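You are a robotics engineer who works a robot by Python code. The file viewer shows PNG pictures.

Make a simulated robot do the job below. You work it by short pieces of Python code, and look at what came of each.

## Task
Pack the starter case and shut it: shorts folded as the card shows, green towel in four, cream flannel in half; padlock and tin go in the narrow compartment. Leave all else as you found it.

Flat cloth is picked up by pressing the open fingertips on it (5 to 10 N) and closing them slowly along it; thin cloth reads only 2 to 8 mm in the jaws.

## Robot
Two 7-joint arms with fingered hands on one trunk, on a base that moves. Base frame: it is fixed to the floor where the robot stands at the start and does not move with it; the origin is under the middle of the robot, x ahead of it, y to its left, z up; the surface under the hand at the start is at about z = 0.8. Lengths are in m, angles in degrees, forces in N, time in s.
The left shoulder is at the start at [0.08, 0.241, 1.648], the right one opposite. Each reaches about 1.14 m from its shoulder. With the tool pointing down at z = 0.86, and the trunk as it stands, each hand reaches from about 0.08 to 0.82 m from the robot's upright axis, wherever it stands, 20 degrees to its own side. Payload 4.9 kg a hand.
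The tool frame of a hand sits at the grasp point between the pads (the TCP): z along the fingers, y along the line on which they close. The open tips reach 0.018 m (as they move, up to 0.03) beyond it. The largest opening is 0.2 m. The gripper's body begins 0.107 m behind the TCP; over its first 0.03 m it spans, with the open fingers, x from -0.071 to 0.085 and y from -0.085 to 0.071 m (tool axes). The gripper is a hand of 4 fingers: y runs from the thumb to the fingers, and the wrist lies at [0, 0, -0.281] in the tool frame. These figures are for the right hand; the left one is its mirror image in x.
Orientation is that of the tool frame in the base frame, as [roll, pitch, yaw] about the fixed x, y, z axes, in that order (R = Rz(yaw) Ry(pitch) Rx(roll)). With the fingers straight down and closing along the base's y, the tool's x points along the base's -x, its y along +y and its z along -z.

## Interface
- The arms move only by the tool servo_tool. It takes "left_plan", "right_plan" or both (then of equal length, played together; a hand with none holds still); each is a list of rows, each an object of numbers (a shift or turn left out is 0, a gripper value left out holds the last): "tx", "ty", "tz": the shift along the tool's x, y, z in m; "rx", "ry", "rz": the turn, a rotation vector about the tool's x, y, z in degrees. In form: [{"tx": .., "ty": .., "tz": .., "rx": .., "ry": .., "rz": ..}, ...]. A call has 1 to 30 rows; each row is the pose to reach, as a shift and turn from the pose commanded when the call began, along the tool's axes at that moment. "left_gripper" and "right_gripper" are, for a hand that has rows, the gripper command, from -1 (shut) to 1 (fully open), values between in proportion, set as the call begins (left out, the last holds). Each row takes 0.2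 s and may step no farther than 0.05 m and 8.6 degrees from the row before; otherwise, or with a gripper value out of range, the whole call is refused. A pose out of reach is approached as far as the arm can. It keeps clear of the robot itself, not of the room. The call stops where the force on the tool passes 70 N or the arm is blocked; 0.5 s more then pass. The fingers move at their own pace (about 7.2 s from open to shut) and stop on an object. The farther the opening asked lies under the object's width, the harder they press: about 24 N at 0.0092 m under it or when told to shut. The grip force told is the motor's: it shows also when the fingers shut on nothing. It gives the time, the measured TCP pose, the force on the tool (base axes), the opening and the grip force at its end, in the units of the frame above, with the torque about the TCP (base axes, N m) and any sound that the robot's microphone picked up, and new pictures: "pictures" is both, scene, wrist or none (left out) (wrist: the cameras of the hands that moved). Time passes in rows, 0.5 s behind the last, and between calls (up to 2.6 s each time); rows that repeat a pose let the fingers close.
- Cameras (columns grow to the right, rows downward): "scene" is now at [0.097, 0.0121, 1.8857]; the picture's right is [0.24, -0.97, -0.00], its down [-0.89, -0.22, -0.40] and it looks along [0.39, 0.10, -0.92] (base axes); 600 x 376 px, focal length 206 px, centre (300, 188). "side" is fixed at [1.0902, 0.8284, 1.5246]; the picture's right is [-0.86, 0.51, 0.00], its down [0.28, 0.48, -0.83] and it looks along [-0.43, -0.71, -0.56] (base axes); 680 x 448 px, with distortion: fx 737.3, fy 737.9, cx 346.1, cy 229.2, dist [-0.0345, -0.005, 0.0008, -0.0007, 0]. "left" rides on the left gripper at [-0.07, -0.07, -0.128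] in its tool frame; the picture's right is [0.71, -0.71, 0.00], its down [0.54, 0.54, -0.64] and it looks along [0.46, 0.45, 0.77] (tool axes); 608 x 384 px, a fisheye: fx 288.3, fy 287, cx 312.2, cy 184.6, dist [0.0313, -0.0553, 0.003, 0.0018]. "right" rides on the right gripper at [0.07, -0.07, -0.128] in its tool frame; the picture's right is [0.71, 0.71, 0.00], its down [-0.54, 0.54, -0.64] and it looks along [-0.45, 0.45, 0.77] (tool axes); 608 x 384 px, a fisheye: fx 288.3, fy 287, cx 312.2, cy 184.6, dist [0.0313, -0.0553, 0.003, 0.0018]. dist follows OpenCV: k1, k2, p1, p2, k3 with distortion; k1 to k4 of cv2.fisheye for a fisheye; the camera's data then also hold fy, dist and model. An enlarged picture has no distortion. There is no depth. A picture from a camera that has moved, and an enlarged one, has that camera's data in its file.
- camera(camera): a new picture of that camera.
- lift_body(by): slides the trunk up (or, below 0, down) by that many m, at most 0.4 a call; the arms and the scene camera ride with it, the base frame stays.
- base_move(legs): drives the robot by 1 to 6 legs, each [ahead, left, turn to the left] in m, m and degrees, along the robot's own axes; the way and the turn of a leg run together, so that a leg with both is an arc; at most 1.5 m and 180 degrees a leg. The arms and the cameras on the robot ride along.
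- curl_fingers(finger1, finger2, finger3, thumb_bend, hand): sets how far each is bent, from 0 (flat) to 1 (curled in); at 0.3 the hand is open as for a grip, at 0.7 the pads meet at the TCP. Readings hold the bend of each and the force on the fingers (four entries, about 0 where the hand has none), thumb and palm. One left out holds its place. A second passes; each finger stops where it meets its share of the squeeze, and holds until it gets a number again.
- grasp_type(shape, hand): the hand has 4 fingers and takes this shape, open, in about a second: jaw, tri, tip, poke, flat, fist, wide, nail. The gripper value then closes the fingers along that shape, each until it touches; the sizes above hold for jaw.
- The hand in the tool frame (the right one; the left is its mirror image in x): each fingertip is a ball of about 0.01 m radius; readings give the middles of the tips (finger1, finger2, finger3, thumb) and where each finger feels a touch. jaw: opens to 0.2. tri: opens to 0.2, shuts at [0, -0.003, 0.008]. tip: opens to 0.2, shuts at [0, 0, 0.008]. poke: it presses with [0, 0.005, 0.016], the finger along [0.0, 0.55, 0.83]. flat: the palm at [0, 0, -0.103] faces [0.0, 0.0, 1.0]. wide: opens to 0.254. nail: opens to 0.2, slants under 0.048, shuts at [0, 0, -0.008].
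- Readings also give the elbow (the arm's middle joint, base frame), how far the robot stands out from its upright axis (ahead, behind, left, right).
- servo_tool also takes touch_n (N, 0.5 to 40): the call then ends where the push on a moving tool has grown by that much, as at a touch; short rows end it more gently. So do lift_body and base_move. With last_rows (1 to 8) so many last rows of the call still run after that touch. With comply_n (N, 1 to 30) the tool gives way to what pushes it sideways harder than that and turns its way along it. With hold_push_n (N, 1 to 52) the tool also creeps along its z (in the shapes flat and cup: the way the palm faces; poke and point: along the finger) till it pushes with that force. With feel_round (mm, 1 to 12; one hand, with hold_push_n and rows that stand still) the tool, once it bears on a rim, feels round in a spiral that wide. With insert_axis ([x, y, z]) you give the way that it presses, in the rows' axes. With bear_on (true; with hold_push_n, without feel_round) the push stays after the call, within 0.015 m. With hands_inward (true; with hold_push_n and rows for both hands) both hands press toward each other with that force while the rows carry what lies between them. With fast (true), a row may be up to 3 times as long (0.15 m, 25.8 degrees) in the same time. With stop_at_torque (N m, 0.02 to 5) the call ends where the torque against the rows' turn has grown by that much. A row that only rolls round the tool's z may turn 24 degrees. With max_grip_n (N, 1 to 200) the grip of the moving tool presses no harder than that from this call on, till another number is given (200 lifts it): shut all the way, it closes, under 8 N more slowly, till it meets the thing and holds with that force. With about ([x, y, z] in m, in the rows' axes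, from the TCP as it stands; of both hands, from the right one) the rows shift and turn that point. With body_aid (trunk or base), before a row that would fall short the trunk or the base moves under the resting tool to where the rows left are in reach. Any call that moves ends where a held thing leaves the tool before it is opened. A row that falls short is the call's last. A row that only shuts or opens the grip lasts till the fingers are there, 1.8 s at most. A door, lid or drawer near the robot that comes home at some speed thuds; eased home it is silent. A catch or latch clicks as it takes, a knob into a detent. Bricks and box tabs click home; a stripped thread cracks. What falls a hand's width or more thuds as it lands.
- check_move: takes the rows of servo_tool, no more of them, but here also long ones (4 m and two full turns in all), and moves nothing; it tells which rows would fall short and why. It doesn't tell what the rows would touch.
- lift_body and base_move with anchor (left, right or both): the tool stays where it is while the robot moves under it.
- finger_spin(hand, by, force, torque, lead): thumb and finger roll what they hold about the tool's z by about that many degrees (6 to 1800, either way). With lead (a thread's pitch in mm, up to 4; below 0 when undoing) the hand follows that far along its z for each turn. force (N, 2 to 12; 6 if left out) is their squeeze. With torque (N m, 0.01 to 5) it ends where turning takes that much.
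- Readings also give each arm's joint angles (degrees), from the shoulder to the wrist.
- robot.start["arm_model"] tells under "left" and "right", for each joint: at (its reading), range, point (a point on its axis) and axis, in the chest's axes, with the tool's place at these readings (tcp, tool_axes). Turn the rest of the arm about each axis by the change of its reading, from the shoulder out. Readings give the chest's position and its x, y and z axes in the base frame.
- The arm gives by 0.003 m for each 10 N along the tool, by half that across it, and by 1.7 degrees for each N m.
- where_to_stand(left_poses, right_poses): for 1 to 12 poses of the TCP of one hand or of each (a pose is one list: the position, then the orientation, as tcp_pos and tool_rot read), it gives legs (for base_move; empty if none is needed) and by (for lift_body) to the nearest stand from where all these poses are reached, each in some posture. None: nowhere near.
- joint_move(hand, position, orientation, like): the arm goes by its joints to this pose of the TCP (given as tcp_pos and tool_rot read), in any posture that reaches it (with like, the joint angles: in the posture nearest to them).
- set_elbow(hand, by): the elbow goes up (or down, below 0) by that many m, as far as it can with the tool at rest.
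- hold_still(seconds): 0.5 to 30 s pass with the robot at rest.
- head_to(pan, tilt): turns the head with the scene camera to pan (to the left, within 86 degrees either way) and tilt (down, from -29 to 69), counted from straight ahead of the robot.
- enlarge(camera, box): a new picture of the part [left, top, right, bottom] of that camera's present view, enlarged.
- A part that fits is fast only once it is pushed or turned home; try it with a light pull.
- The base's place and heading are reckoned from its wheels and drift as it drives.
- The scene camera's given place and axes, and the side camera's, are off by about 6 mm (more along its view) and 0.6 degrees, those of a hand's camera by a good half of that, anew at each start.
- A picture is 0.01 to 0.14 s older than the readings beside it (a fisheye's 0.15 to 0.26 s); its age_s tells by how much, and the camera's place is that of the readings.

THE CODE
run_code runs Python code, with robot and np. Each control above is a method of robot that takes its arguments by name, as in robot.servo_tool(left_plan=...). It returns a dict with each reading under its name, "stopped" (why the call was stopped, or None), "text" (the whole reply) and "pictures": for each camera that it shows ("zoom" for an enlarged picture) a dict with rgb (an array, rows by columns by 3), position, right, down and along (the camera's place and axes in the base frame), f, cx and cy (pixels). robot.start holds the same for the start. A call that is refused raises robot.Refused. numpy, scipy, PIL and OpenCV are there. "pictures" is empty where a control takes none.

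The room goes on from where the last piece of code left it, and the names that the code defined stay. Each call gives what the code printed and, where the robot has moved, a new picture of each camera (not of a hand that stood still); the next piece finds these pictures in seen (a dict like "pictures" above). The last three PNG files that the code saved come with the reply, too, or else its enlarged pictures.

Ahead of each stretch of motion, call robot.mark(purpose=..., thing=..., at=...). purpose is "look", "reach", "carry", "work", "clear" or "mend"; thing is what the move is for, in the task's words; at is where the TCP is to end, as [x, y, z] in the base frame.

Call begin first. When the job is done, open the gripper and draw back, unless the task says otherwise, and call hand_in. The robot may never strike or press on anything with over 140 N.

Request:
begin()

```text
The code runs in /workdir/runs/start0.
t: 0.0
left_tcp_pos: [0.6203, 0.2711, 0.9846]
left_tool_rot: [-180.0, 0.0, 179.8]
left_contact_force: [0.0, 0.0, 0.0]
left_ft_torque: [0.0, 0.0, 0.0]
left_opening: 0.1999
left_gripper_force: 0.0
left_shape: jaw
left_bend: [0.3, 0.3, 0.3, 0.3]
left_finger forces: [0.1, 0.0, 0.1, 0.0, 0.0, 0.1]
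left_fingertips: [[-0.1095, -0.0001, 0.0078], [-0.0007, 0.11, 0.0084], [0.1099, -0.0002, 0.0088], [0.0006, -0.1098, 0.008]]
left_joint angles: [-0.6, 10.9, 4.7, 92.0, -0.9, -102.6, 85.7]
left_elbow: [0.205, 0.243, 1.216]
right_tcp_pos: [0.5811, -0.3494, 1.0279]
right_tool_rot: [180.0, -0.1, 179.9]
right_contact_force: [0.0, 0.0, 0.0]
right_ft_torque: [0.0, 0.0, 0.0]
right_opening: 0.1999
right_gripper_force: 0.2
right_shape: jaw
right_bend: [0.3, 0.3, 0.3, 0.3]
right_finger forces: [0.0, 0.1, 0.0, 0.0, 0.0, 0.1]
right_fingertips: [[0.1089, 0.0002, 0.0077], [0.0, 0.109, 0.0085], [-0.1087, 0.0001, 0.008], [0.0003, -0.1097, 0.0079]]
right_joint angles: [59.0, 78.8, -125.3, 101.4, 69.1, -58.8, -38.0]
right_elbow: [0.332, -0.596, 1.538]
trunk travel left (down, up): [-0.666, 0.174]
robot x, y, heading: [0.0011, 0.0004, 0.0]
stands out: [0.74, 0.3, 0.39, 0.68]
chest position: [0.0065, -0.002, 1.6477]
chest axes: [[1.0, 0.0, -0.0039], [0.0, 1.0, 0.0012], [0.0039, -0.0012, 1.0]]
head pan, tilt: [13.6, 66.4]
at 0 s; pictures: scene, right, left, side
```

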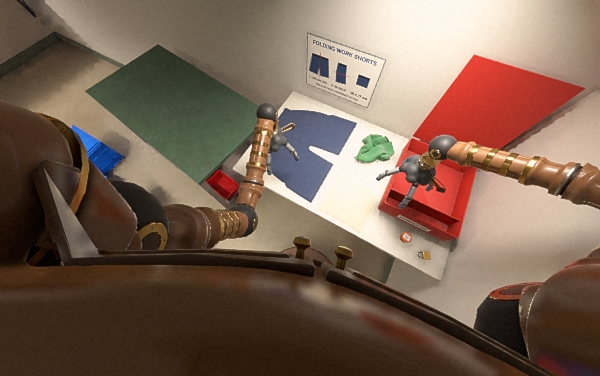

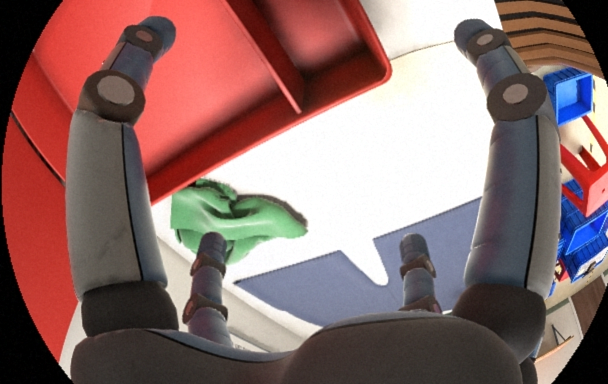

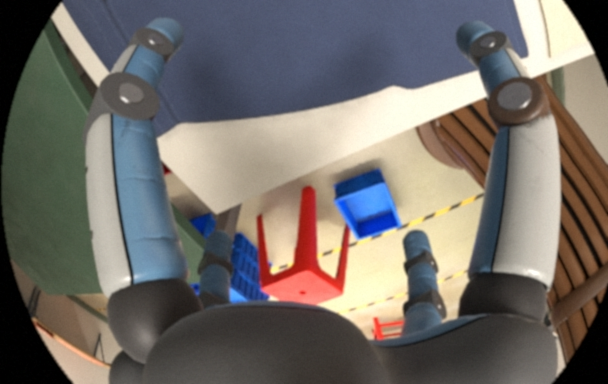

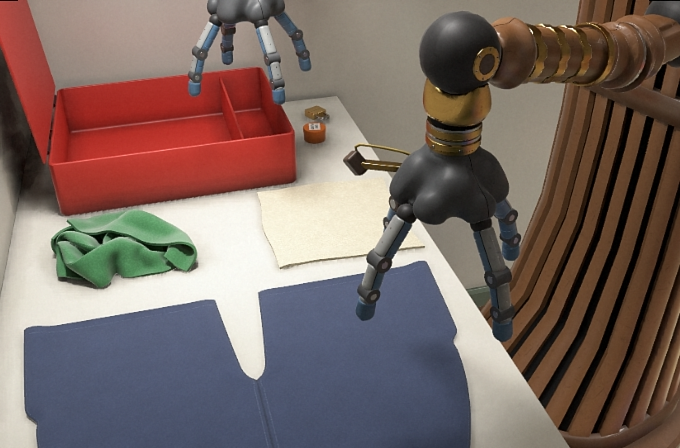

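```python
from PIL import Image
import cv2, json
print(robot.start.keys())
for k,v in robot.start['pictures'].items():
    print(k,{a:b for a,b in v.items() if a!='rgb'})
print(robot.start['arm_model'])
a=robot.enlarge(camera='scene',box=[295,25,395,115])
b=robot.enlarge(camera='scene',box=[220,80,480,290])
Image.fromarray(a['pictures']['zoom']['rgb']).save('a.png')
Image.fromarray(b['pictures']['zoom']['rgb']).save('b.png')
print({k:v for k,v in b['pictures']['zoom'].items() if k!='rgb'})
```

```text
dict_keys(['stopped', 'text', 't', 'left_tcp_pos', 'left_tool_rot', 'left_contact_force', 'left_ft_torque', 'left_opening', 'left_gripper_force', 'left_shape', 'left_bend', 'left_finger forces', 'left_fingertips', 'left_joint angles', 'left_elbow', 'right_tcp_pos', 'right_tool_rot', 'right_contact_force', 'right_ft_torque', 'right_opening', 'right_gripper_force', 'right_shape', 'right_bend', 'right_finger forces', 'right_fingertips', 'right_joint angles', 'right_elbow', 'trunk travel left (down, up)', 'robot x, y, heading', 'stands out', 'chest position', 'chest axes', 'head pan, tilt', 'pictures', 'arm_model'])
scene {'position': array([0.097 , 0.0121, 1.8857]), 'right': array([ 0.2353, -0.9719, -0.0021]), 'down': array([-0.8924, -0.2152, -0.3967]), 'along': array([ 0.3851,  0.0952, -0.9179]), 'f': 206.1, 'cx': 300.0, 'cy': 188.0, 'age_s': 0.035}
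right {'position': array([ 0.5124, -0.4186,  1.1561]), 'right': array([-0.7074,  0.7068,  0.0018]), 'down': array([0.5429, 0.5416, 0.6417]), 'along': array([ 0.4526,  0.4549, -0.7669]), 'f': 288.3, 'cx': 312.2, 'cy': 184.6, 'fy': 287.0, 'dist': array([ 0.0313, -0.0553,  0.003 ,  0.0018]), 'model': 'fisheye', 'age_s': 0.24}
left {'position': array([0.6892, 0.2009, 1.1136]), 'right': array([-7.076e-01, -7.067e-01,  5.000e-04]), 'down': array([-0.5403,  0.5415,  0.6441]), 'along': array([-0.4553,  0.4555, -0.7649]), 'f': 288.3, 'cx': 312.2, 'cy': 184.6, 'fy': 287.0, 'dist': array([ 0.0313, -0.0553,  0.003 ,  0.0018]), 'model': 'fisheye', 'age_s': 0.22}
side {'position': array([1.0902, 0.8284, 1.5246]), 'right': array([-0.8586,  0.5126,  0.    ]), 'down': array([ 0.2845,  0.4765, -0.8319]), 'along': array([-0.4264, -0.7143, -0.555 ]), 'f': 737.3, 'cx': 346.1, 'cy': 229.2, 'fy': 737.9, 'dist': array([-0.0345, -0.005 ,  0.0008, -0.0007,  0.    ]), 'model': 'radial', 'age_s': 0.042}
{'left': {'at': [-0.62, 10.86, 4.7, 91.97, -0.86, -102.61, 85.66], 'range': [[-107.0, 107.0], [-66.0, 124.0], [-147.0, 147.0], [2.0, 147.0], [-164.0, 164.0], [-115.0, 115.0], [-172.0, 172.0]], 'point': [[0.0731, 0.2431, 0.1105], [0.0735, 0.2429, 0.0001], [0.0993, 0.2425, -0.1315], [0.2, 0.2445, -0.4308], [0.3377, 0.2539, -0.4414], [0.6105, 0.274, -0.3781], [0.611, 0.2739, -0.4481]], 'axis': [[-0.0039, 0.0012, 1.0], [-0.0108, -0.9999, 0.0012], [-0.1923, 0.0032, 0.9813], [0.0696, -0.9974, 0.0169], [-0.9717, -0.0716, -0.2252], [0.073, -0.9973, 0.0022], [-0.0071, 0.0017, 1.0]], 'slides': [False, False, False, False, False, False, False], 'tcp': [0.6125, 0.2735, -0.6588], 'tool_axes': [[-1.0, 0.0028, -0.0072], [0.0028, 1.0, -0.0017], [0.0071, -0.0017, -1.0]]}, 'right': {'at': [59.01, 78.83, -125.34, 101.45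, 69.14, -58.79, -38.0], 'range': [[-107.0, 107.0], [-66.0, 124.0], [-147.0, 147.0], [2.0, 147.0], [-164.0, 164.0], [-115.0, 115.0], [-172.0, 172.0]], 'point': [[0.0731, -0.2388, 0.111], [0.0735, -0.2389, 0.0007], [0.1414, -0.3518, -0.0249], [0.3264, -0.5938, -0.108], [0.4223, -0.5349, -0.1886], [0.5712, -0.3463, -0.3336], [0.5717, -0.3464, -0.4036]], 'axis': [[0.0039, -0.0012, -1.0], [-0.8573, -0.5149, -0.0027], [0.5059, -0.8413, -0.1907], [0.5741, 0.1633, 0.8023], [0.5306, 0.6721, -0.5164], [0.7871, -0.6168, 0.0061], [0.0061, -0.0021, -1.0]], 'slides': [False, False, False, False, False, False, False], 'tcp': [0.573, -0.3469, -0.6143], 'tool_axes': [[-1.0, 0.0014, -0.0061], [0.0014, 1.0, -0.0021], [0.0061, -0.0021, -1.0]]}}
{'position': array([0.097 , 0.0121, 1.8857]), 'right': array([ 0.2353, -0.9719, -0.0021]), 'down': array([-0.8924, -0.2152, -0.3967]), 'along': array([ 0.3851,  0.0952, -0.9179]), 'f': 369.0, 'cx': 210.5, 'cy': 193.4, 'age_s': 0.035}
at 0 s; pictures: a.png, b.png
```

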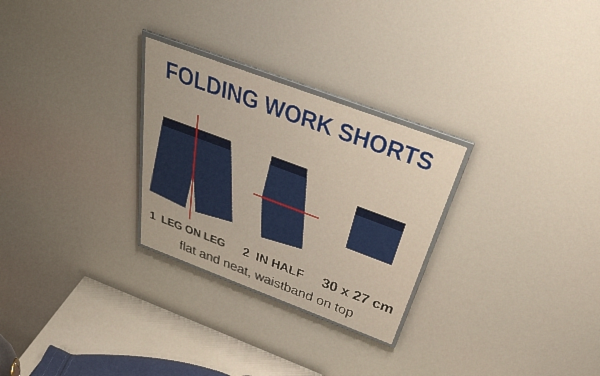

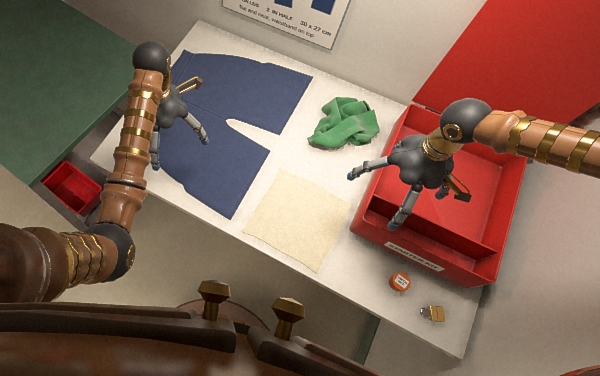

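```python
from scipy.spatial.transform import Rotation as Rot
def proj(cam,P):
    P=np.asarray(P,float); sh=P.shape[:-1]
    d=P.reshape(-1,3)-cam['position']
    c=np.stack([d@cam['right'],d@cam['down'],d@cam['along']],1)
    fx=cam['f'];fy=cam.get('fy',fx)
    m=cam.get('model')
    if m=='fisheye':
        r=np.hypot(c[:,0],c[:,1]); th=np.arctan2(r,c[:,2]); k=cam['dist']
        td=th*(1+k[0]*th**2+k[1]*th**4+k[2]*th**6+k[3]*th**8)
        x=c[:,0]/np.maximum(r,1e-9)*td; y=c[:,1]/np.maximum(r,1e-9)*td
        bad=th>1.45
    else:
        z=np.maximum(c[:,2],1e-6); x=c[:,0]/z;y=c[:,1]/z; bad=c[:,2]<=0
        if m=='radial':
            k=cam['dist'];r2=x*x+y*y;bad|=r2>1.0
            s=1+k[0]*r2+k[1]*r2**2+k[4]*r2**3
            x,y=x*s+2*k[2]*x*y+k[3]*(r2+2*x*x), y*s+k[2]*(r2+2*y*y)+2*k[3]*x*y
    uv=np.stack([fx*x+cam['cx'],fy*y+cam['cy']],1); uv[bad]=-1e4
    return uv.reshape(sh+(2,))
def ray(cam,u,v):
    fx=cam['f'];fy=cam.get('fy',fx);m=cam.get('model')
    x=(u-cam['cx'])/fx;y=(v-cam['cy'])/fy
    if m=='fisheye':
        td=np.hypot(x,y);th=td;k=cam['dist']
        for i in range(30): th=td/(1+k[0]*th**2+k[1]*th**4+k[2]*th**6+k[3]*th**8)
        c=np.array([x/max(td,1e-9)*np.sin(th),y/max(td,1e-9)*np.sin(th),np.cos(th)])
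    elif m=='radial':
        K=np.array([[fx,0,cam['cx']],[0,fy,cam['cy']],[0,0,1]])
        p=cv2.undistortPoints(np.array([[[u,v]]],float),K,np.array(cam['dist']))[0,0];c=np.array([p[0],p[1],1])
    else: c=np.array([x,y,1])
    d=c[0]*cam['right']+c[1]*cam['down']+c[2]*cam['along']
    return d/np.linalg.norm(d)
def onz(cam,u,v,z=0.8):
    d=ray(cam,u,v);return cam['position']+d*(z-cam['position'][2])/d[2]
def tri(*obs):
    A=np.zeros((3,3));b=np.zeros(3)
    for cam,u,v in obs:
        d=ray(cam,u,v);M=np.eye(3)-np.outer(d,d);A+=M;b+=M@cam['position']
    P=np.linalg.solve(A,b)
    return P.round(4),[round(float(np.linalg.norm(np.cross(P-c['position'],ray(c,u,v)))),4) for c,u,v in obs]
def topdown(cam,xr=(0.2,1.15),yr=(-0.8,0.7),z=0.8,s=800,grid=0.1,fn=None,gain=1):
    # image up = +x, image left = +y
    H=int((xr[1]-xr[0])*s);W=int((yr[1]-yr[0])*s)
    X,Y=np.meshgrid(xr[1]-np.arange(H)/s,yr[1]-np.arange(W)/s,indexing='ij')
    uv=proj(cam,np.stack([X,Y,np.full_like(X,z)],-1)).astype(np.float32)
    im=cv2.remap(cam['rgb'],uv[...,0],uv[...,1],cv2.INTER_CUBIC)
    im=np.clip(im.astype(float)*gain,0,255).astype(np.uint8)
    if grid:
        ov=im.copy()
        for x in np.arange(np.ceil(xr[0]/grid)*grid,xr[1],grid):
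            r=int(round((xr[1]-x)*s));cv2.line(ov,(0,r),(W,r),(0,255,255),1)
        for y in np.arange(np.ceil(yr[0]/grid)*grid,yr[1],grid):
            c=int(round((yr[1]-y)*s));cv2.line(ov,(c,0),(c,H),(0,255,255),1)
        im=cv2.addWeighted(im,0.7,ov,0.3,0)
        for x in np.arange(np.ceil(xr[0]/grid)*grid,xr[1],grid):
            r=int(round((xr[1]-x)*s));cv2.putText(im,'%.2f'%x,(2,r-2),0,0.4,(255,0,255),1)
        for y in np.arange(np.ceil(yr[0]/grid)*grid,yr[1],grid):
            c=int(round((yr[1]-y)*s));cv2.putText(im,'%.2f'%y,(c+2,12),0,0.4,(255,0,255),1)
    if fn: Image.fromarray(im).save(fn)
    return im
def zoom(camera,box,fn=None):
    c=robot.enlarge(camera=camera,box=[int(b) for b in box])['pictures']['zoom']
    if fn: Image.fromarray(c['rgb']).save(fn)
    return c
S0=robot.start['pictures']
zb=b['pictures']['zoom']
topdown(zb,fn='a.png');topdown(S0['side'],fn='b.png')
z3=zoom('side',[0,0,360,240],'c.png')
```

```text
at 0 s; pictures: a.png, b.png, c.png
```

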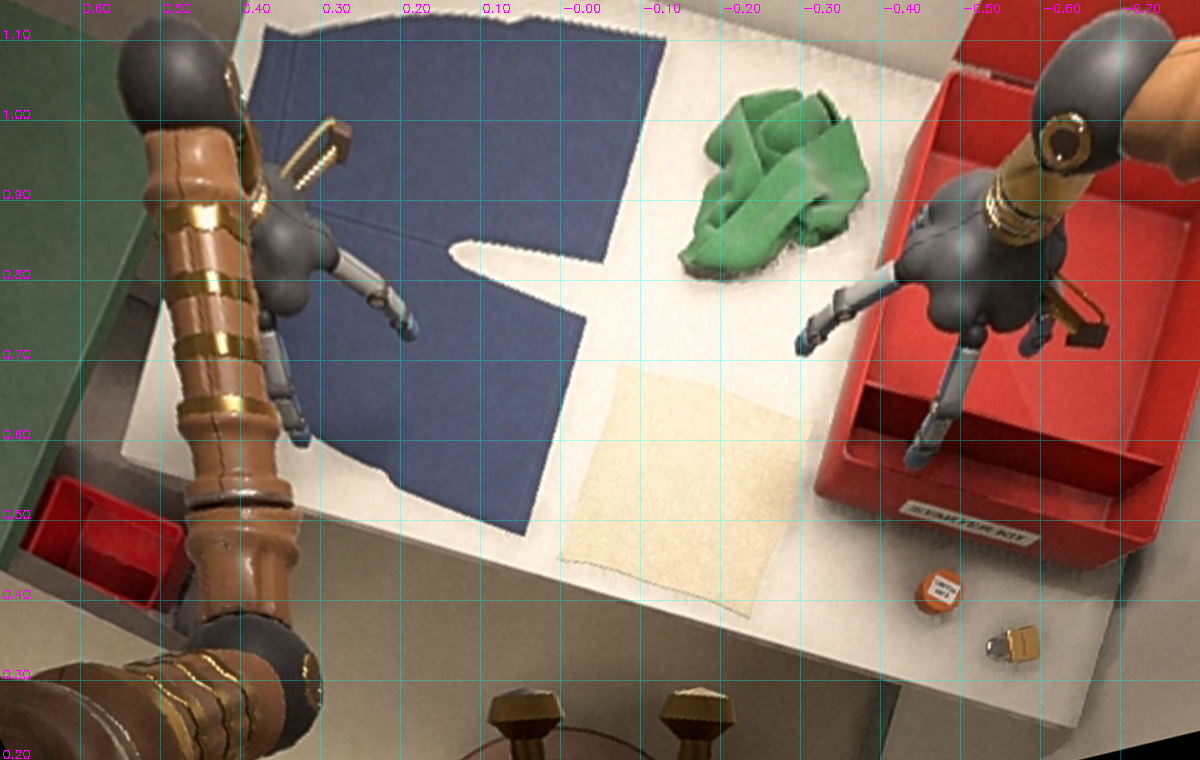

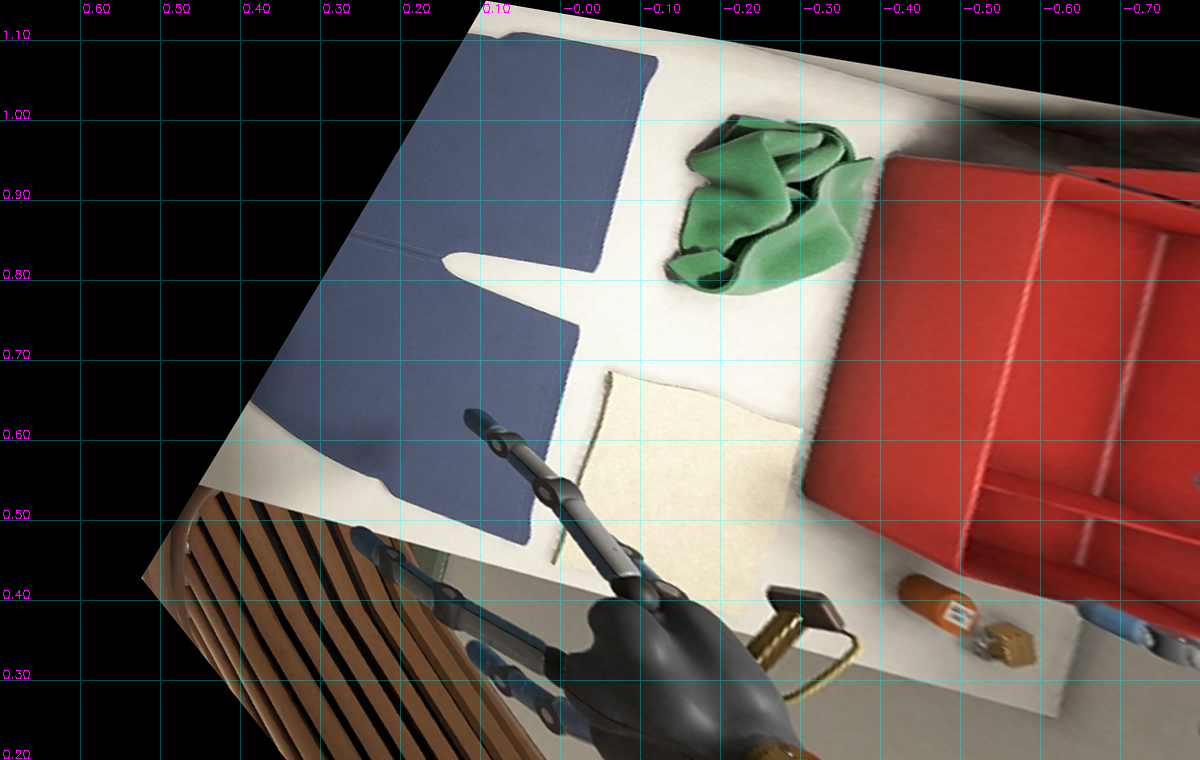

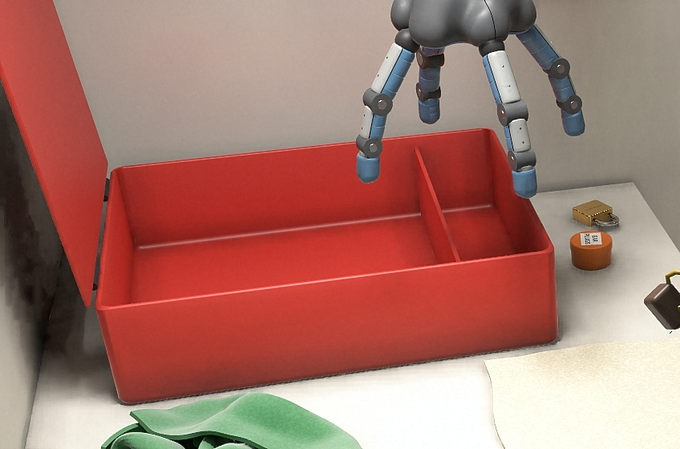

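```python
zt_side=zoom('side',[35,190,215,305],'a.png')
zt_sc=zoom('scene',[335,120,415,175],'b.png')
zc_sc=zoom('scene',[370,40,600,290],'c.png')
```

```text
at 0 s; pictures: a.png, b.png, c.png
```

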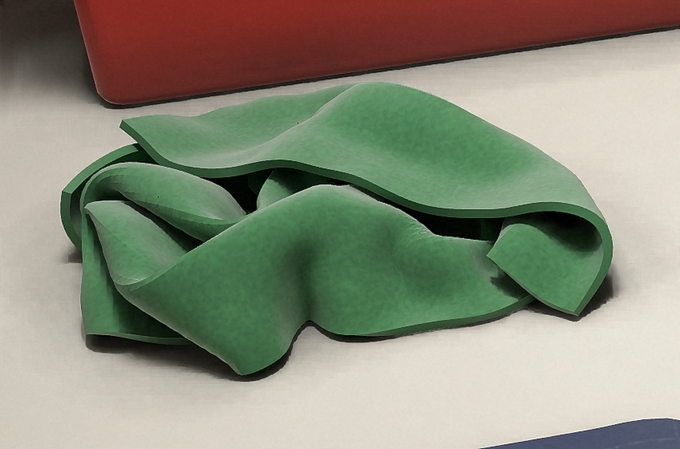

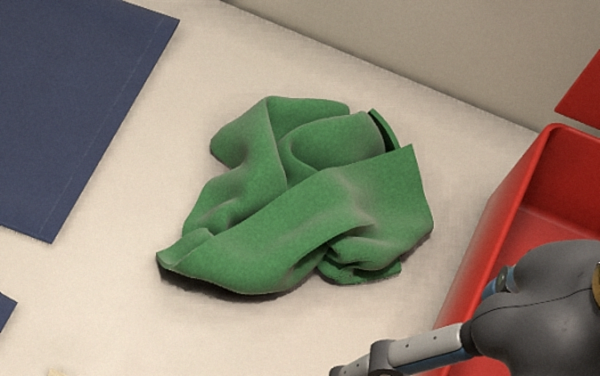

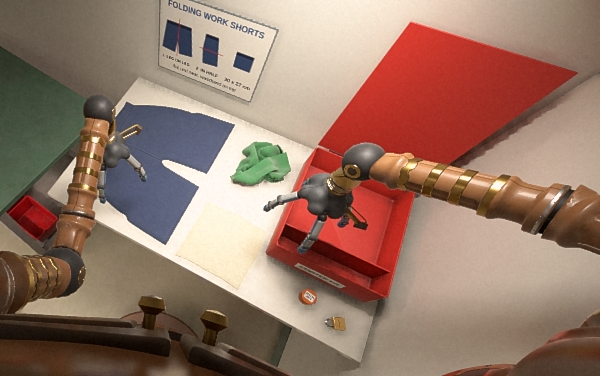

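```python
zp_side=zoom('side',[260,85,370,160],'a.png')
zp_sc=zoom('scene',[380,205,470,280],'b.png')
zl_sc=zoom('scene',[180,70,380,220],'c.png')
```

```text
at 0 s; pictures: a.png, b.png, c.png
```

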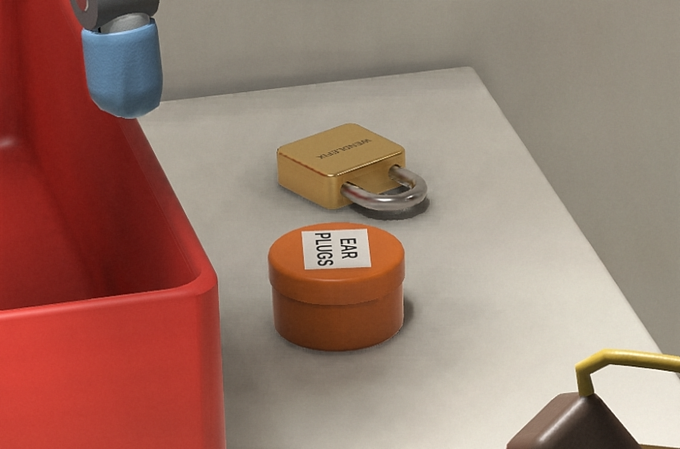

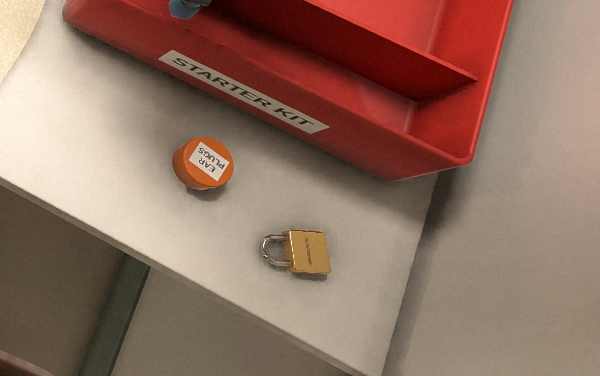

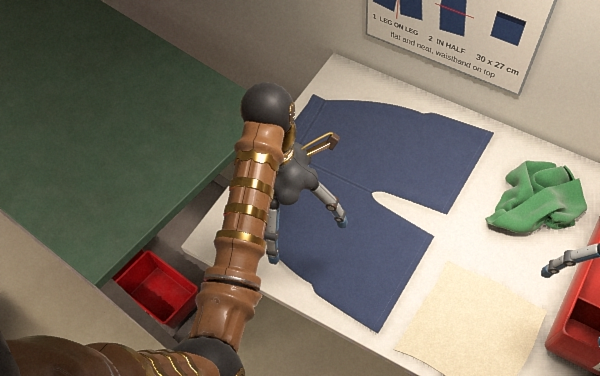

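```python
def Rtool(r,h): return Rot.from_euler('xyz',r[h+'_tool_rot'],degrees=True).as_matrix()
def tips(r,h): return np.array(r[h+'_tcp_pos'])+np.array(r[h+'_fingertips'])@Rtool(r,h).T
def draw(cam,P,fn,rad=0.01,scale=1):
    im=cv2.resize(cam['rgb'],None,fx=scale,fy=scale,interpolation=cv2.INTER_CUBIC)
    for p in P:
        uv=proj(cam,p);d=(p-cam['position'])@cam['along']
        if abs(uv[0])<5000: cv2.circle(im,(int((uv[0]+.5)*scale*16),int((uv[1]+.5)*scale*16)),int(cam['f']*rad/d*scale*16),(255,255,0),1,cv2.LINE_AA,4)
    Image.fromarray(im).save(fn)
T=np.vstack([tips(robot.start,'left'),tips(robot.start,'right')])
print(T)
zs1=zoom('side',[175,10,335,115]);zs2=zoom('side',[340,225,540,355]);zs3=zoom('scene',[255,115,455,240])
draw(zs1,T,'a.png',scale=1.5);draw(zs2,T,'b.png',scale=1.5);draw(zs3,T,'c.png',scale=2)
for c in (zs1,zs2,zs3): print(proj(c,T).round(1).tolist())
```

```text
[[ 0.72979898  0.27061777  0.9768    ]
 [ 0.62138397  0.38109689  0.9762    ]
 [ 0.51039997  0.27128362  0.9758    ]
 [ 0.61931673  0.16130276  0.9766    ]
 [ 0.47218724 -0.34900991  1.02039008]
 [ 0.58127541 -0.24040014  1.01940001]
 [ 0.68978588 -0.34948969  1.01971029]
 [ 0.58059475 -0.45909929  1.02000054]]
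[[812.4, 1249.7], [1382.3, 1346.6], [1423.4, 1017.3], [924.8, 944.3], [562.6, 216.8], [452.6, 353.5], [99.7, 316.0], [237.5, 186.4]]
[[89.3, 273.0], [546.0, 350.6], [578.9, 86.7], [179.4, 28.3], [-110.9, -554.7], [-199.0, -445.2], [-481.8, -475.2], [-371.4, -579.0]]
[[78.7, 73.8], [0.4, 111.9], [42.3, 180.8], [123.1, 138.5], [436.5, 278.4], [368.2, 197.4], [443.1, 152.2], [513.9, 228.3]]
at 0 s; pictures: a.png, b.png, c.png
```

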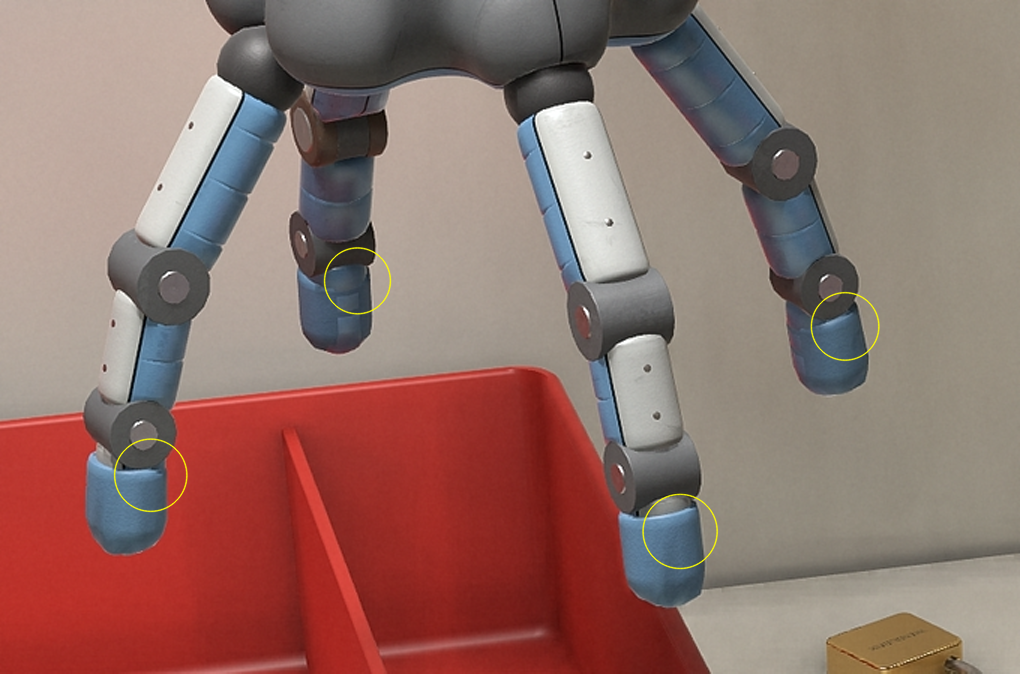

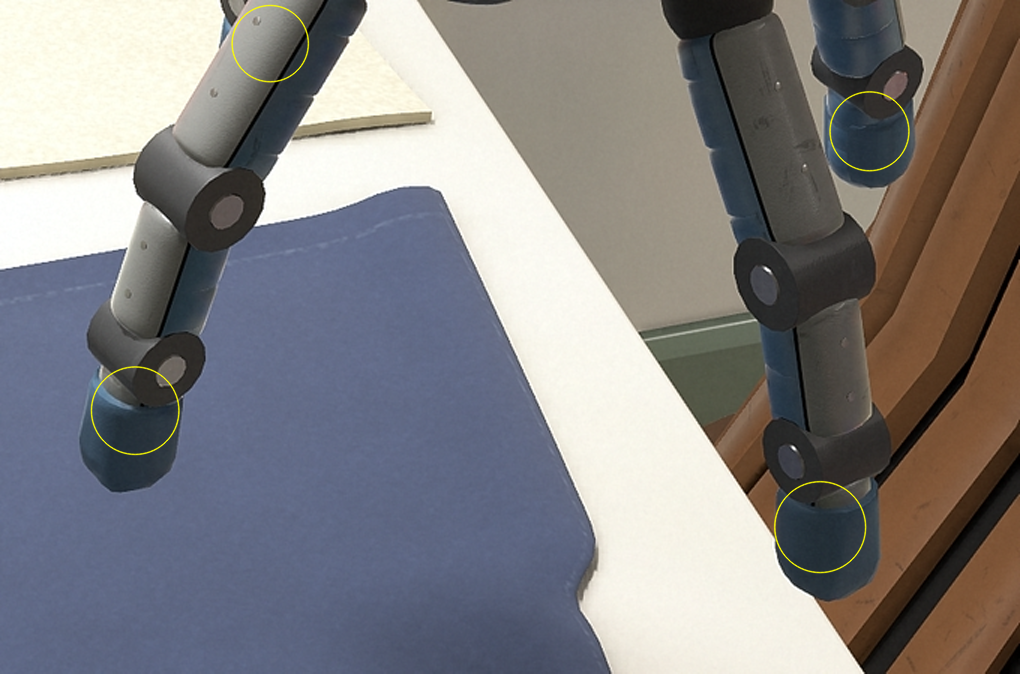

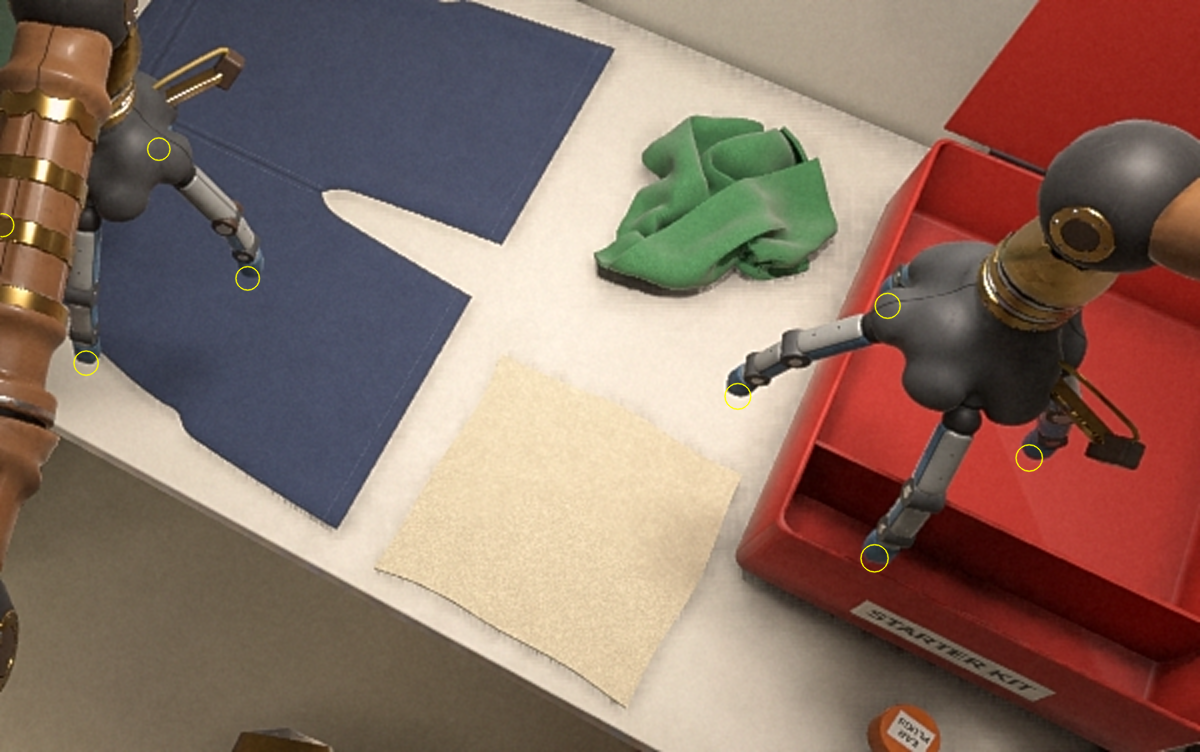

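```python
from scipy.optimize import least_squares
def corr(cam,p,local=True):
    # p: rotvec(3, cam axes) + shift(3, cam axes)
    B=np.stack([cam['right'],cam['down'],cam['along']],1)
    B2=B@Rot.from_rotvec(p[:3]).as_matrix()
    c=dict(cam);c['right'],c['down'],c['along']=B2.T;c['position']=cam['position']+B@p[3:6];return c
def px(u,v,s): return (u/s-.5,v/s-.5)
known=[('side',zs1,px(829,358,1.5),T[4]),('side',zs1,px(663,567,1.5),T[5]),('side',zs1,px(125,517,1.5),T[6]),('side',zs1,px(336,318,1.5),T[7]),
('side',zs2,px(125,447,1.5),T[0]),('side',zs2,px(826,553,1.5),T[1]),('side',zs2,px(870,145,1.5),T[2]),
('scene',zs3,px(251,267,2),T[3]),('scene',zs3,px(86,351,2),T[2]),('scene',zs3,px(878,547,2),T[4]),('scene',zs3,px(740,383,2),T[5]),('scene',zs3,px(1035,445,2),T[7])]
sd=S0['side']
pairs=[((zs3,px(338,528,2)),(zs2,px(438,189,1.5)),1),((zs3,px(471,296,2)),(sd,(259,291)),1),((zs3,px(502,244,2)),(sd,(215,300)),1),((zs3,px(613,47,2)),(sd,(25,327)),1),((zs3,px(323,194,2)),(sd,(256,379)),1),((zs3,px(376,569,2)),(zs2,px(431,114,1.5)),1),((zb,(462,359)),(zp_side,(472,67)),1),((zp_sc,(208,160)),(zp_side,(336,249)),0),((zt_sc,(412,145)),(zt_side,(122,121)),0)]
def res(x):
    P={'scene':x[:6],'side':x[6:12]};r=[]
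    for n,c,uv,X in known:
        cc=corr(c,P[n]);d=ray(cc,*uv);r+=list(np.cross(X-cc['position'],d)/0.0015)
    for i,(a_,b_,fl) in enumerate(pairs):
        X=x[13+3*i:16+3*i]
        for n,(c,uv) in (('scene',a_),('side',b_)):
            cc=corr(c,P[n]);r+=list(np.cross(X-cc['position'],ray(cc,*uv))/0.0015)
        if fl: r.append((X[2]-x[12])/0.002)
    for n in P: r+=list(P[n][:3]/np.radians(0.5))+list(P[n][3:]/0.006)
    return np.array(r)
x0=np.r_[np.zeros(12),0.8,np.concatenate([tri((a_[0],*a_[1]),(b_[0],*b_[1]))[0] for a_,b_,f in pairs])]
sol=least_squares(res,x0);x=sol.x
print(np.degrees(x[:3]),x[3:6],np.degrees(x[6:9]),x[9:12],x[12]);print(x[13:].reshape(-1,3).round(4));print(np.abs(sol.fun).max(),np.sqrt(np.mean(sol.fun**2)))
CP={'scene':x[:6].copy(),'side':x[6:12].copy(),'left':np.zeros(6),'right':np.zeros(6)}
def C(n,c): return corr(c,CP[n])
ZT=x[12]-0.002
for nm,c,uv in [('front-right',zb,(462,359)),('front-left',zl_sc,(181,247)),('back-left',zl_sc,(334,54)),('front mid',zs3,px(660,750,2)),('back',zs3,px(900,135,2))]:
    print(nm,onz(C('scene',c),*uv,z=ZT).round(4))
```

```text
[-0.66251118 -0.33667133  0.06911424] [ 0.00415716 -0.00209484  0.0024933 ] [0.48315771 0.12725395 0.46340827] [-0.00026979  0.00092205  0.00586995] 0.8046428727219876
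[[ 0.4655  0.043   0.8067]
 [ 0.7343 -0.0325  0.8049]
 [ 0.8014 -0.0516  0.8035]
 [ 1.0703 -0.1288  0.8084]
 [ 0.8197  0.1375  0.8029]
 [ 0.4373  0.0017  0.8038]
 [ 0.2312 -0.6399  0.8024]
 [ 0.3937 -0.4627  0.8304]
 [ 0.9495 -0.344   0.8407]]
1.8651062082123415 0.519135300105655
front-right [ 0.2304 -0.6399  0.8026]
front-left [0.567  0.5435 0.8026]
back-left [1.247  0.3433 0.8026]
front mid [ 0.3367 -0.2677  0.8026]
back [ 1.031  -0.4372  0.8026]
at 0 s; pictures: none, as the robot has not moved
```

```python
A0=np.radians(-16.0)
RT=np.array([[np.cos(A0),-np.sin(A0),0],[np.sin(A0),np.cos(A0),0],[0,0,1]])
def W(p): return np.asarray(p,float)@RT.T   # table -> base
def TB(p): return np.asarray(p,float)@RT    # base -> table
def tview(cam,ur=(0.35,1.2),vr=(-0.65,0.75),z=0.803,s=850,grid=0.1,fn=None,gain=1,pts=None):
    H=int((ur[1]-ur[0])*s);Wd=int((vr[1]-vr[0])*s)
    X,Y=np.meshgrid(ur[1]-np.arange(H)/s,vr[1]-np.arange(Wd)/s,indexing='ij')
    uv=proj(cam,W(np.stack([X,Y,np.full_like(X,z)],-1))).astype(np.float32)
    im=cv2.remap(cam['rgb'],uv[...,0],uv[...,1],cv2.INTER_CUBIC)
    im=np.clip(im.astype(float)*gain,0,255).astype(np.uint8)
    if grid:
        ov=im.copy()
        xs=np.arange(np.ceil(ur[0]/grid-1e-6)*grid,ur[1],grid);ys=np.arange(np.ceil(vr[0]/grid-1e-6)*grid,vr[1],grid)
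        for x in xs:
            r=int(round((ur[1]-x)*s));cv2.line(ov,(0,r),(Wd,r),(0,255,255),1)
        for y in ys:
            c=int(round((vr[1]-y)*s));cv2.line(ov,(c,0),(c,H),(0,255,255),1)
        im=cv2.addWeighted(im,0.7,ov,0.3,0)
        for x in xs:
            r=int(round((ur[1]-x)*s));cv2.putText(im,'%.2f'%x,(2,r-2),0,0.45,(255,0,255),1)
        for y in ys:
            c=int(round((vr[1]-y)*s));cv2.putText(im,'%.2f'%y,(c+2,12),0,0.45,(255,0,255),1)
    if pts is not None:
        for p in pts: cv2.circle(im,(int((vr[1]-p[1])*s),int((ur[1]-p[0])*s)),4,(255,255,0),1)
    if fn: Image.fromarray(im).save(fn)
    return im
tview(C('scene',zb),fn='a.png')
sc=lambda c:C('scene',c); si=lambda c:C('side',c)
for nm,o in [('rim back-left',[(sc(zs3),*px(940,141,2)),(si(z3),97,309)]),('rim front-left',[(sc(zs3),*px(777,527,2)),(si(z3),554,250)]),('rim front-right',[(sc(zp_sc),472,165),(si(z3),490,128)]),('div right',[(sc(zp_sc),477,79),(si(z3),417,147)]),('div left',[(sc(zs3),*px(818,443,2)),(si(z3),459,261)]),('lid low left',[(sc(zs3),*px(944,128,2)),(si(z3),88,305)]),('padlock',[(sc(zp_sc),309,251),(si(zp_side),341,148)]),('shackle',[(sc(zp_sc),263,250),(si(zp_side),415,203)])]:
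    P,e=tri(*o);print(nm,TB(P).round(4),e)
print('bottom',TB(onz(si(z3),122,403,0.802)),TB(onz(si(z3),558,343,0.802)))
zlid=zoom('scene',[400,40,600,200],'b.png')
```

```text
rim back-left [ 1.0274 -0.1551  0.9064] [0.0011, 0.0011]
rim front-left [ 0.5839 -0.1583  0.9089] [0.0002, 0.0002]
rim front-right [ 0.5897 -0.5206  0.9084] [0.0012, 0.0012]
div right [ 0.6817 -0.5125  0.8965] [0.0007, 0.0007]
div left [ 0.6783 -0.1639  0.9046] [0.0034, 0.0034]
lid low left [ 1.0345 -0.1517  0.9143] [0.0001, 0.0001]
padlock [ 0.476  -0.4565  0.8146] [0.0005, 0.0005]
shackle [ 0.4566 -0.4202  0.8056] [0.0007, 0.0007]
bottom [ 1.02723397 -0.15445174  0.802     ] [ 0.58521813 -0.15473577  0.802     ]
at 0 s; pictures: a.png, b.png
```

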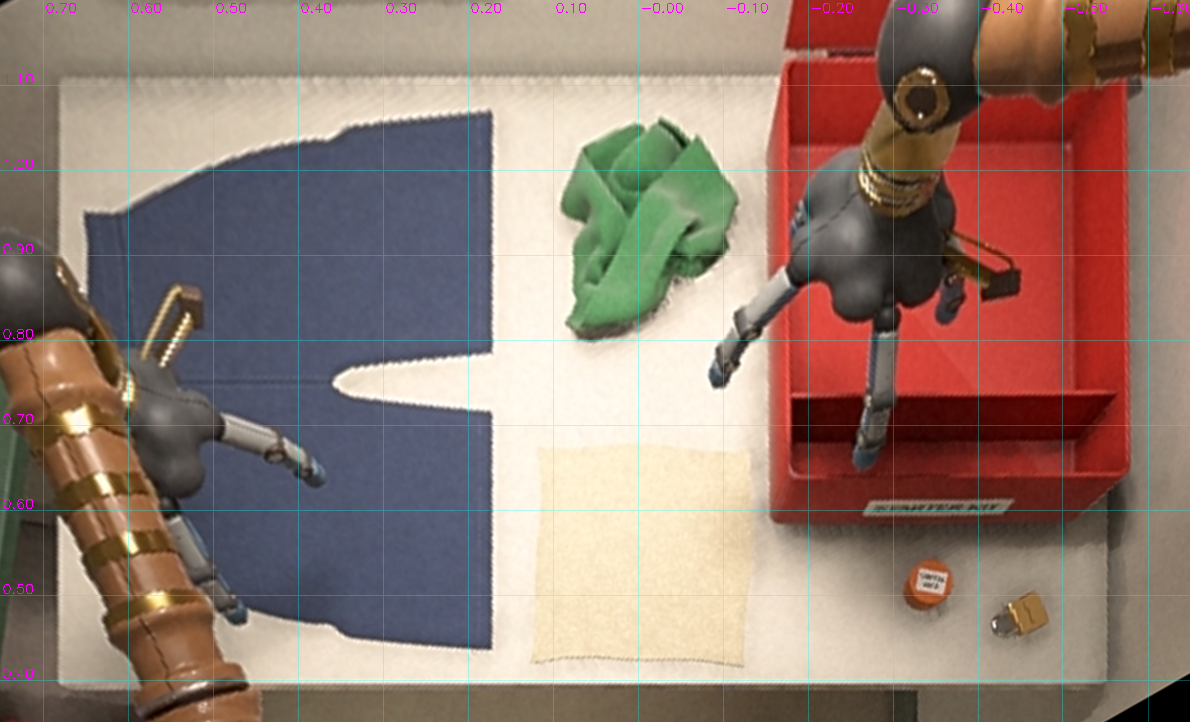

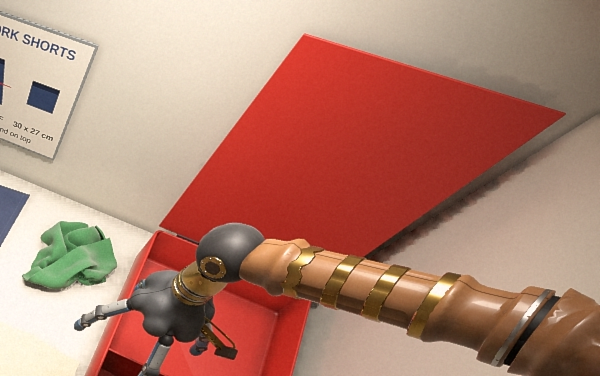

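```python
def onplane(cam,u,v,axis,val):
    d=TB(ray(cam,u,v));p=TB(cam['position']);return p+d*(val-p[axis])/d[axis]
print('lid top left',onplane(sc(zlid),304,34,1,-0.155),'right',onplane(sc(zlid),565,113,1,-0.522))
print('lid side view',onplane(si(z3),0,104,1,-0.155),onplane(si(z3),62,0,1,-0.522),onplane(si(z3),108,150,1,-0.522))
zw=zoom('side',[0,60,200,420],'a.png')
zw2=zoom('scene',[0,0,330,210],'b.png')
AM=robot.start['arm_model']
def fk(h,q,full=False):
    m=AM[h];R=np.eye(3);t=np.zeros(3);pts=[]
    for i in range(7):
        a=np.array(m['axis'][i]);a/=np.linalg.norm(a);p=np.array(m['point'][i])
        pts.append(R@p+t)
        Ri=Rot.from_rotvec(a*np.radians(q[i]-m['at'][i])).as_matrix()
        t=t+R@(p-Ri@p);R=R@Ri
    P=R@np.array(m['tcp'])+t;Rr=R@np.array(m['tool_axes']).T
    return (P,Rr,np.array(pts)) if full else (P,Rr)
P,R_,pts=fk('left',AM['left']['at'],True);print(pts,np.linalg.norm(pts[3]-pts[1]),np.linalg.norm(pts[5]-pts[3]))
def Rdown(yaw,tilt=0,tdir=0):
    # table frame: tool down; yaw = turn about vertical from (tool y along +v); then fingers tilt toward direction tdir (0=+u, 90=+v)
    R0=Rot.from_euler('z',yaw,degrees=True).as_matrix()@np.diag([-1.,1,-1])
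    d=np.array([np.cos(np.radians(tdir)),np.sin(np.radians(tdir)),0])
    return Rot.from_rotvec(np.cross([0,0,-1.],d)*np.radians(tilt)).as_matrix()@R0
def pose6(p,R): return list(map(float,W(p)))+list(map(float,Rot.from_matrix(RT@R).as_euler('xyz',degrees=True)))
r=robot.where_to_stand(left_poses=[pose6([0.935,0.62,0.82],Rdown(0)),pose6([0.57,0.62,0.82],Rdown(0))],right_poses=[pose6([1.05,0.2,0.82],Rdown(0)),pose6([0.455,0.2,0.82],Rdown(0))])
print(r['text'])
```

```text
lid top left [ 1.09843292 -0.155       1.34745131] right [ 1.09536883 -0.522       1.35289794]
lid side view [ 1.06332712 -0.155       1.11247834] [ 1.04519389 -0.522       1.10043129] [ 1.03432322 -0.522       0.92719289]
[[ 7.310e-02  2.431e-01  1.105e-01]
 [ 7.350e-02  2.429e-01  1.000e-04]
 [ 9.930e-02  2.425e-01 -1.315e-01]
 [ 2.000e-01  2.445e-01 -4.308e-01]
 [ 3.377e-01  2.539e-01 -4.414e-01]
 [ 6.105e-01  2.740e-01 -3.781e-01]
 [ 6.110e-01  2.739e-01 -4.481e-01]] 0.4490875415773633 0.4149190161947269
legs: [[0.375, 0.0, 0.0]]
by: -0.3
at 0 s; pictures: scene, side, a.png, b.png
```

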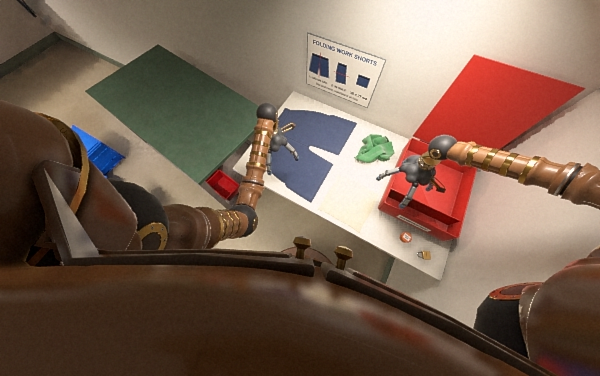

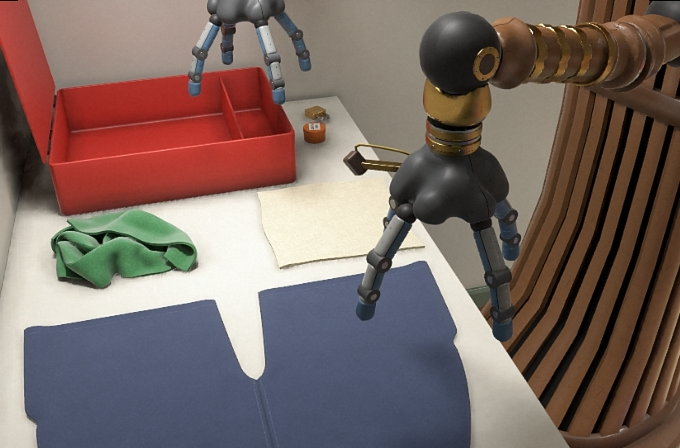

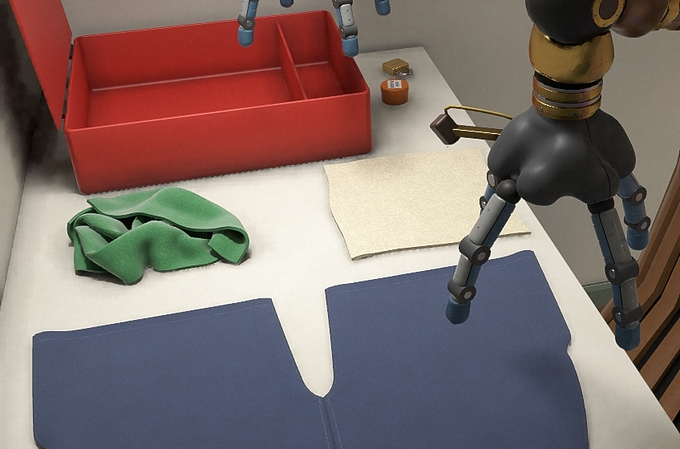

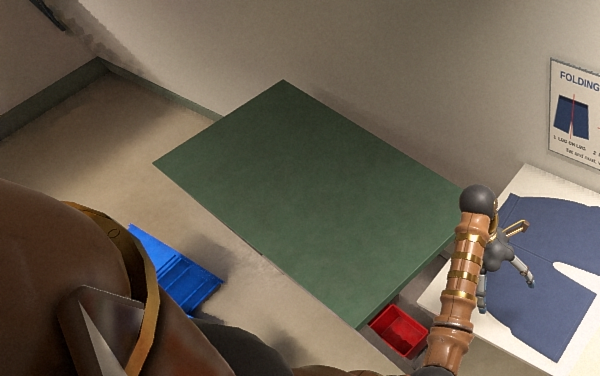

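```python
cs=si(S0['side'])
for uv in [(577,10),(570,80),(560,150),(545,200),(528,240),(515,270),(490,305)]:
    d=ray(cs,*uv);p=cs['position'];t=-(p[:2]@d[:2])/(d[:2]@d[:2]);X=p+t*d
    print(uv,TB(X).round(3),np.hypot(*X[:2]).round(3))
zr=zoom('side',[400,0,680,448],'a.png')
zq=zoom('scene',[230,200,420,320],'b.png')
zq2=zoom('left',[330,40,608,260],'c.png')
```

```text
(577, 10) [ 0.085 -0.054  1.132] 0.101
(570, 80) [ 0.078 -0.051  1.001] 0.093
(560, 150) [ 0.075 -0.049  0.856] 0.09
(545, 200) [ 0.087 -0.055  0.739] 0.103
(528, 240) [ 0.106 -0.065  0.637] 0.124
(515, 270) [ 0.122 -0.073  0.555] 0.142
(490, 305) [ 0.162 -0.09   0.451] 0.186
at 0 s; pictures: a.png, b.png, c.png
```

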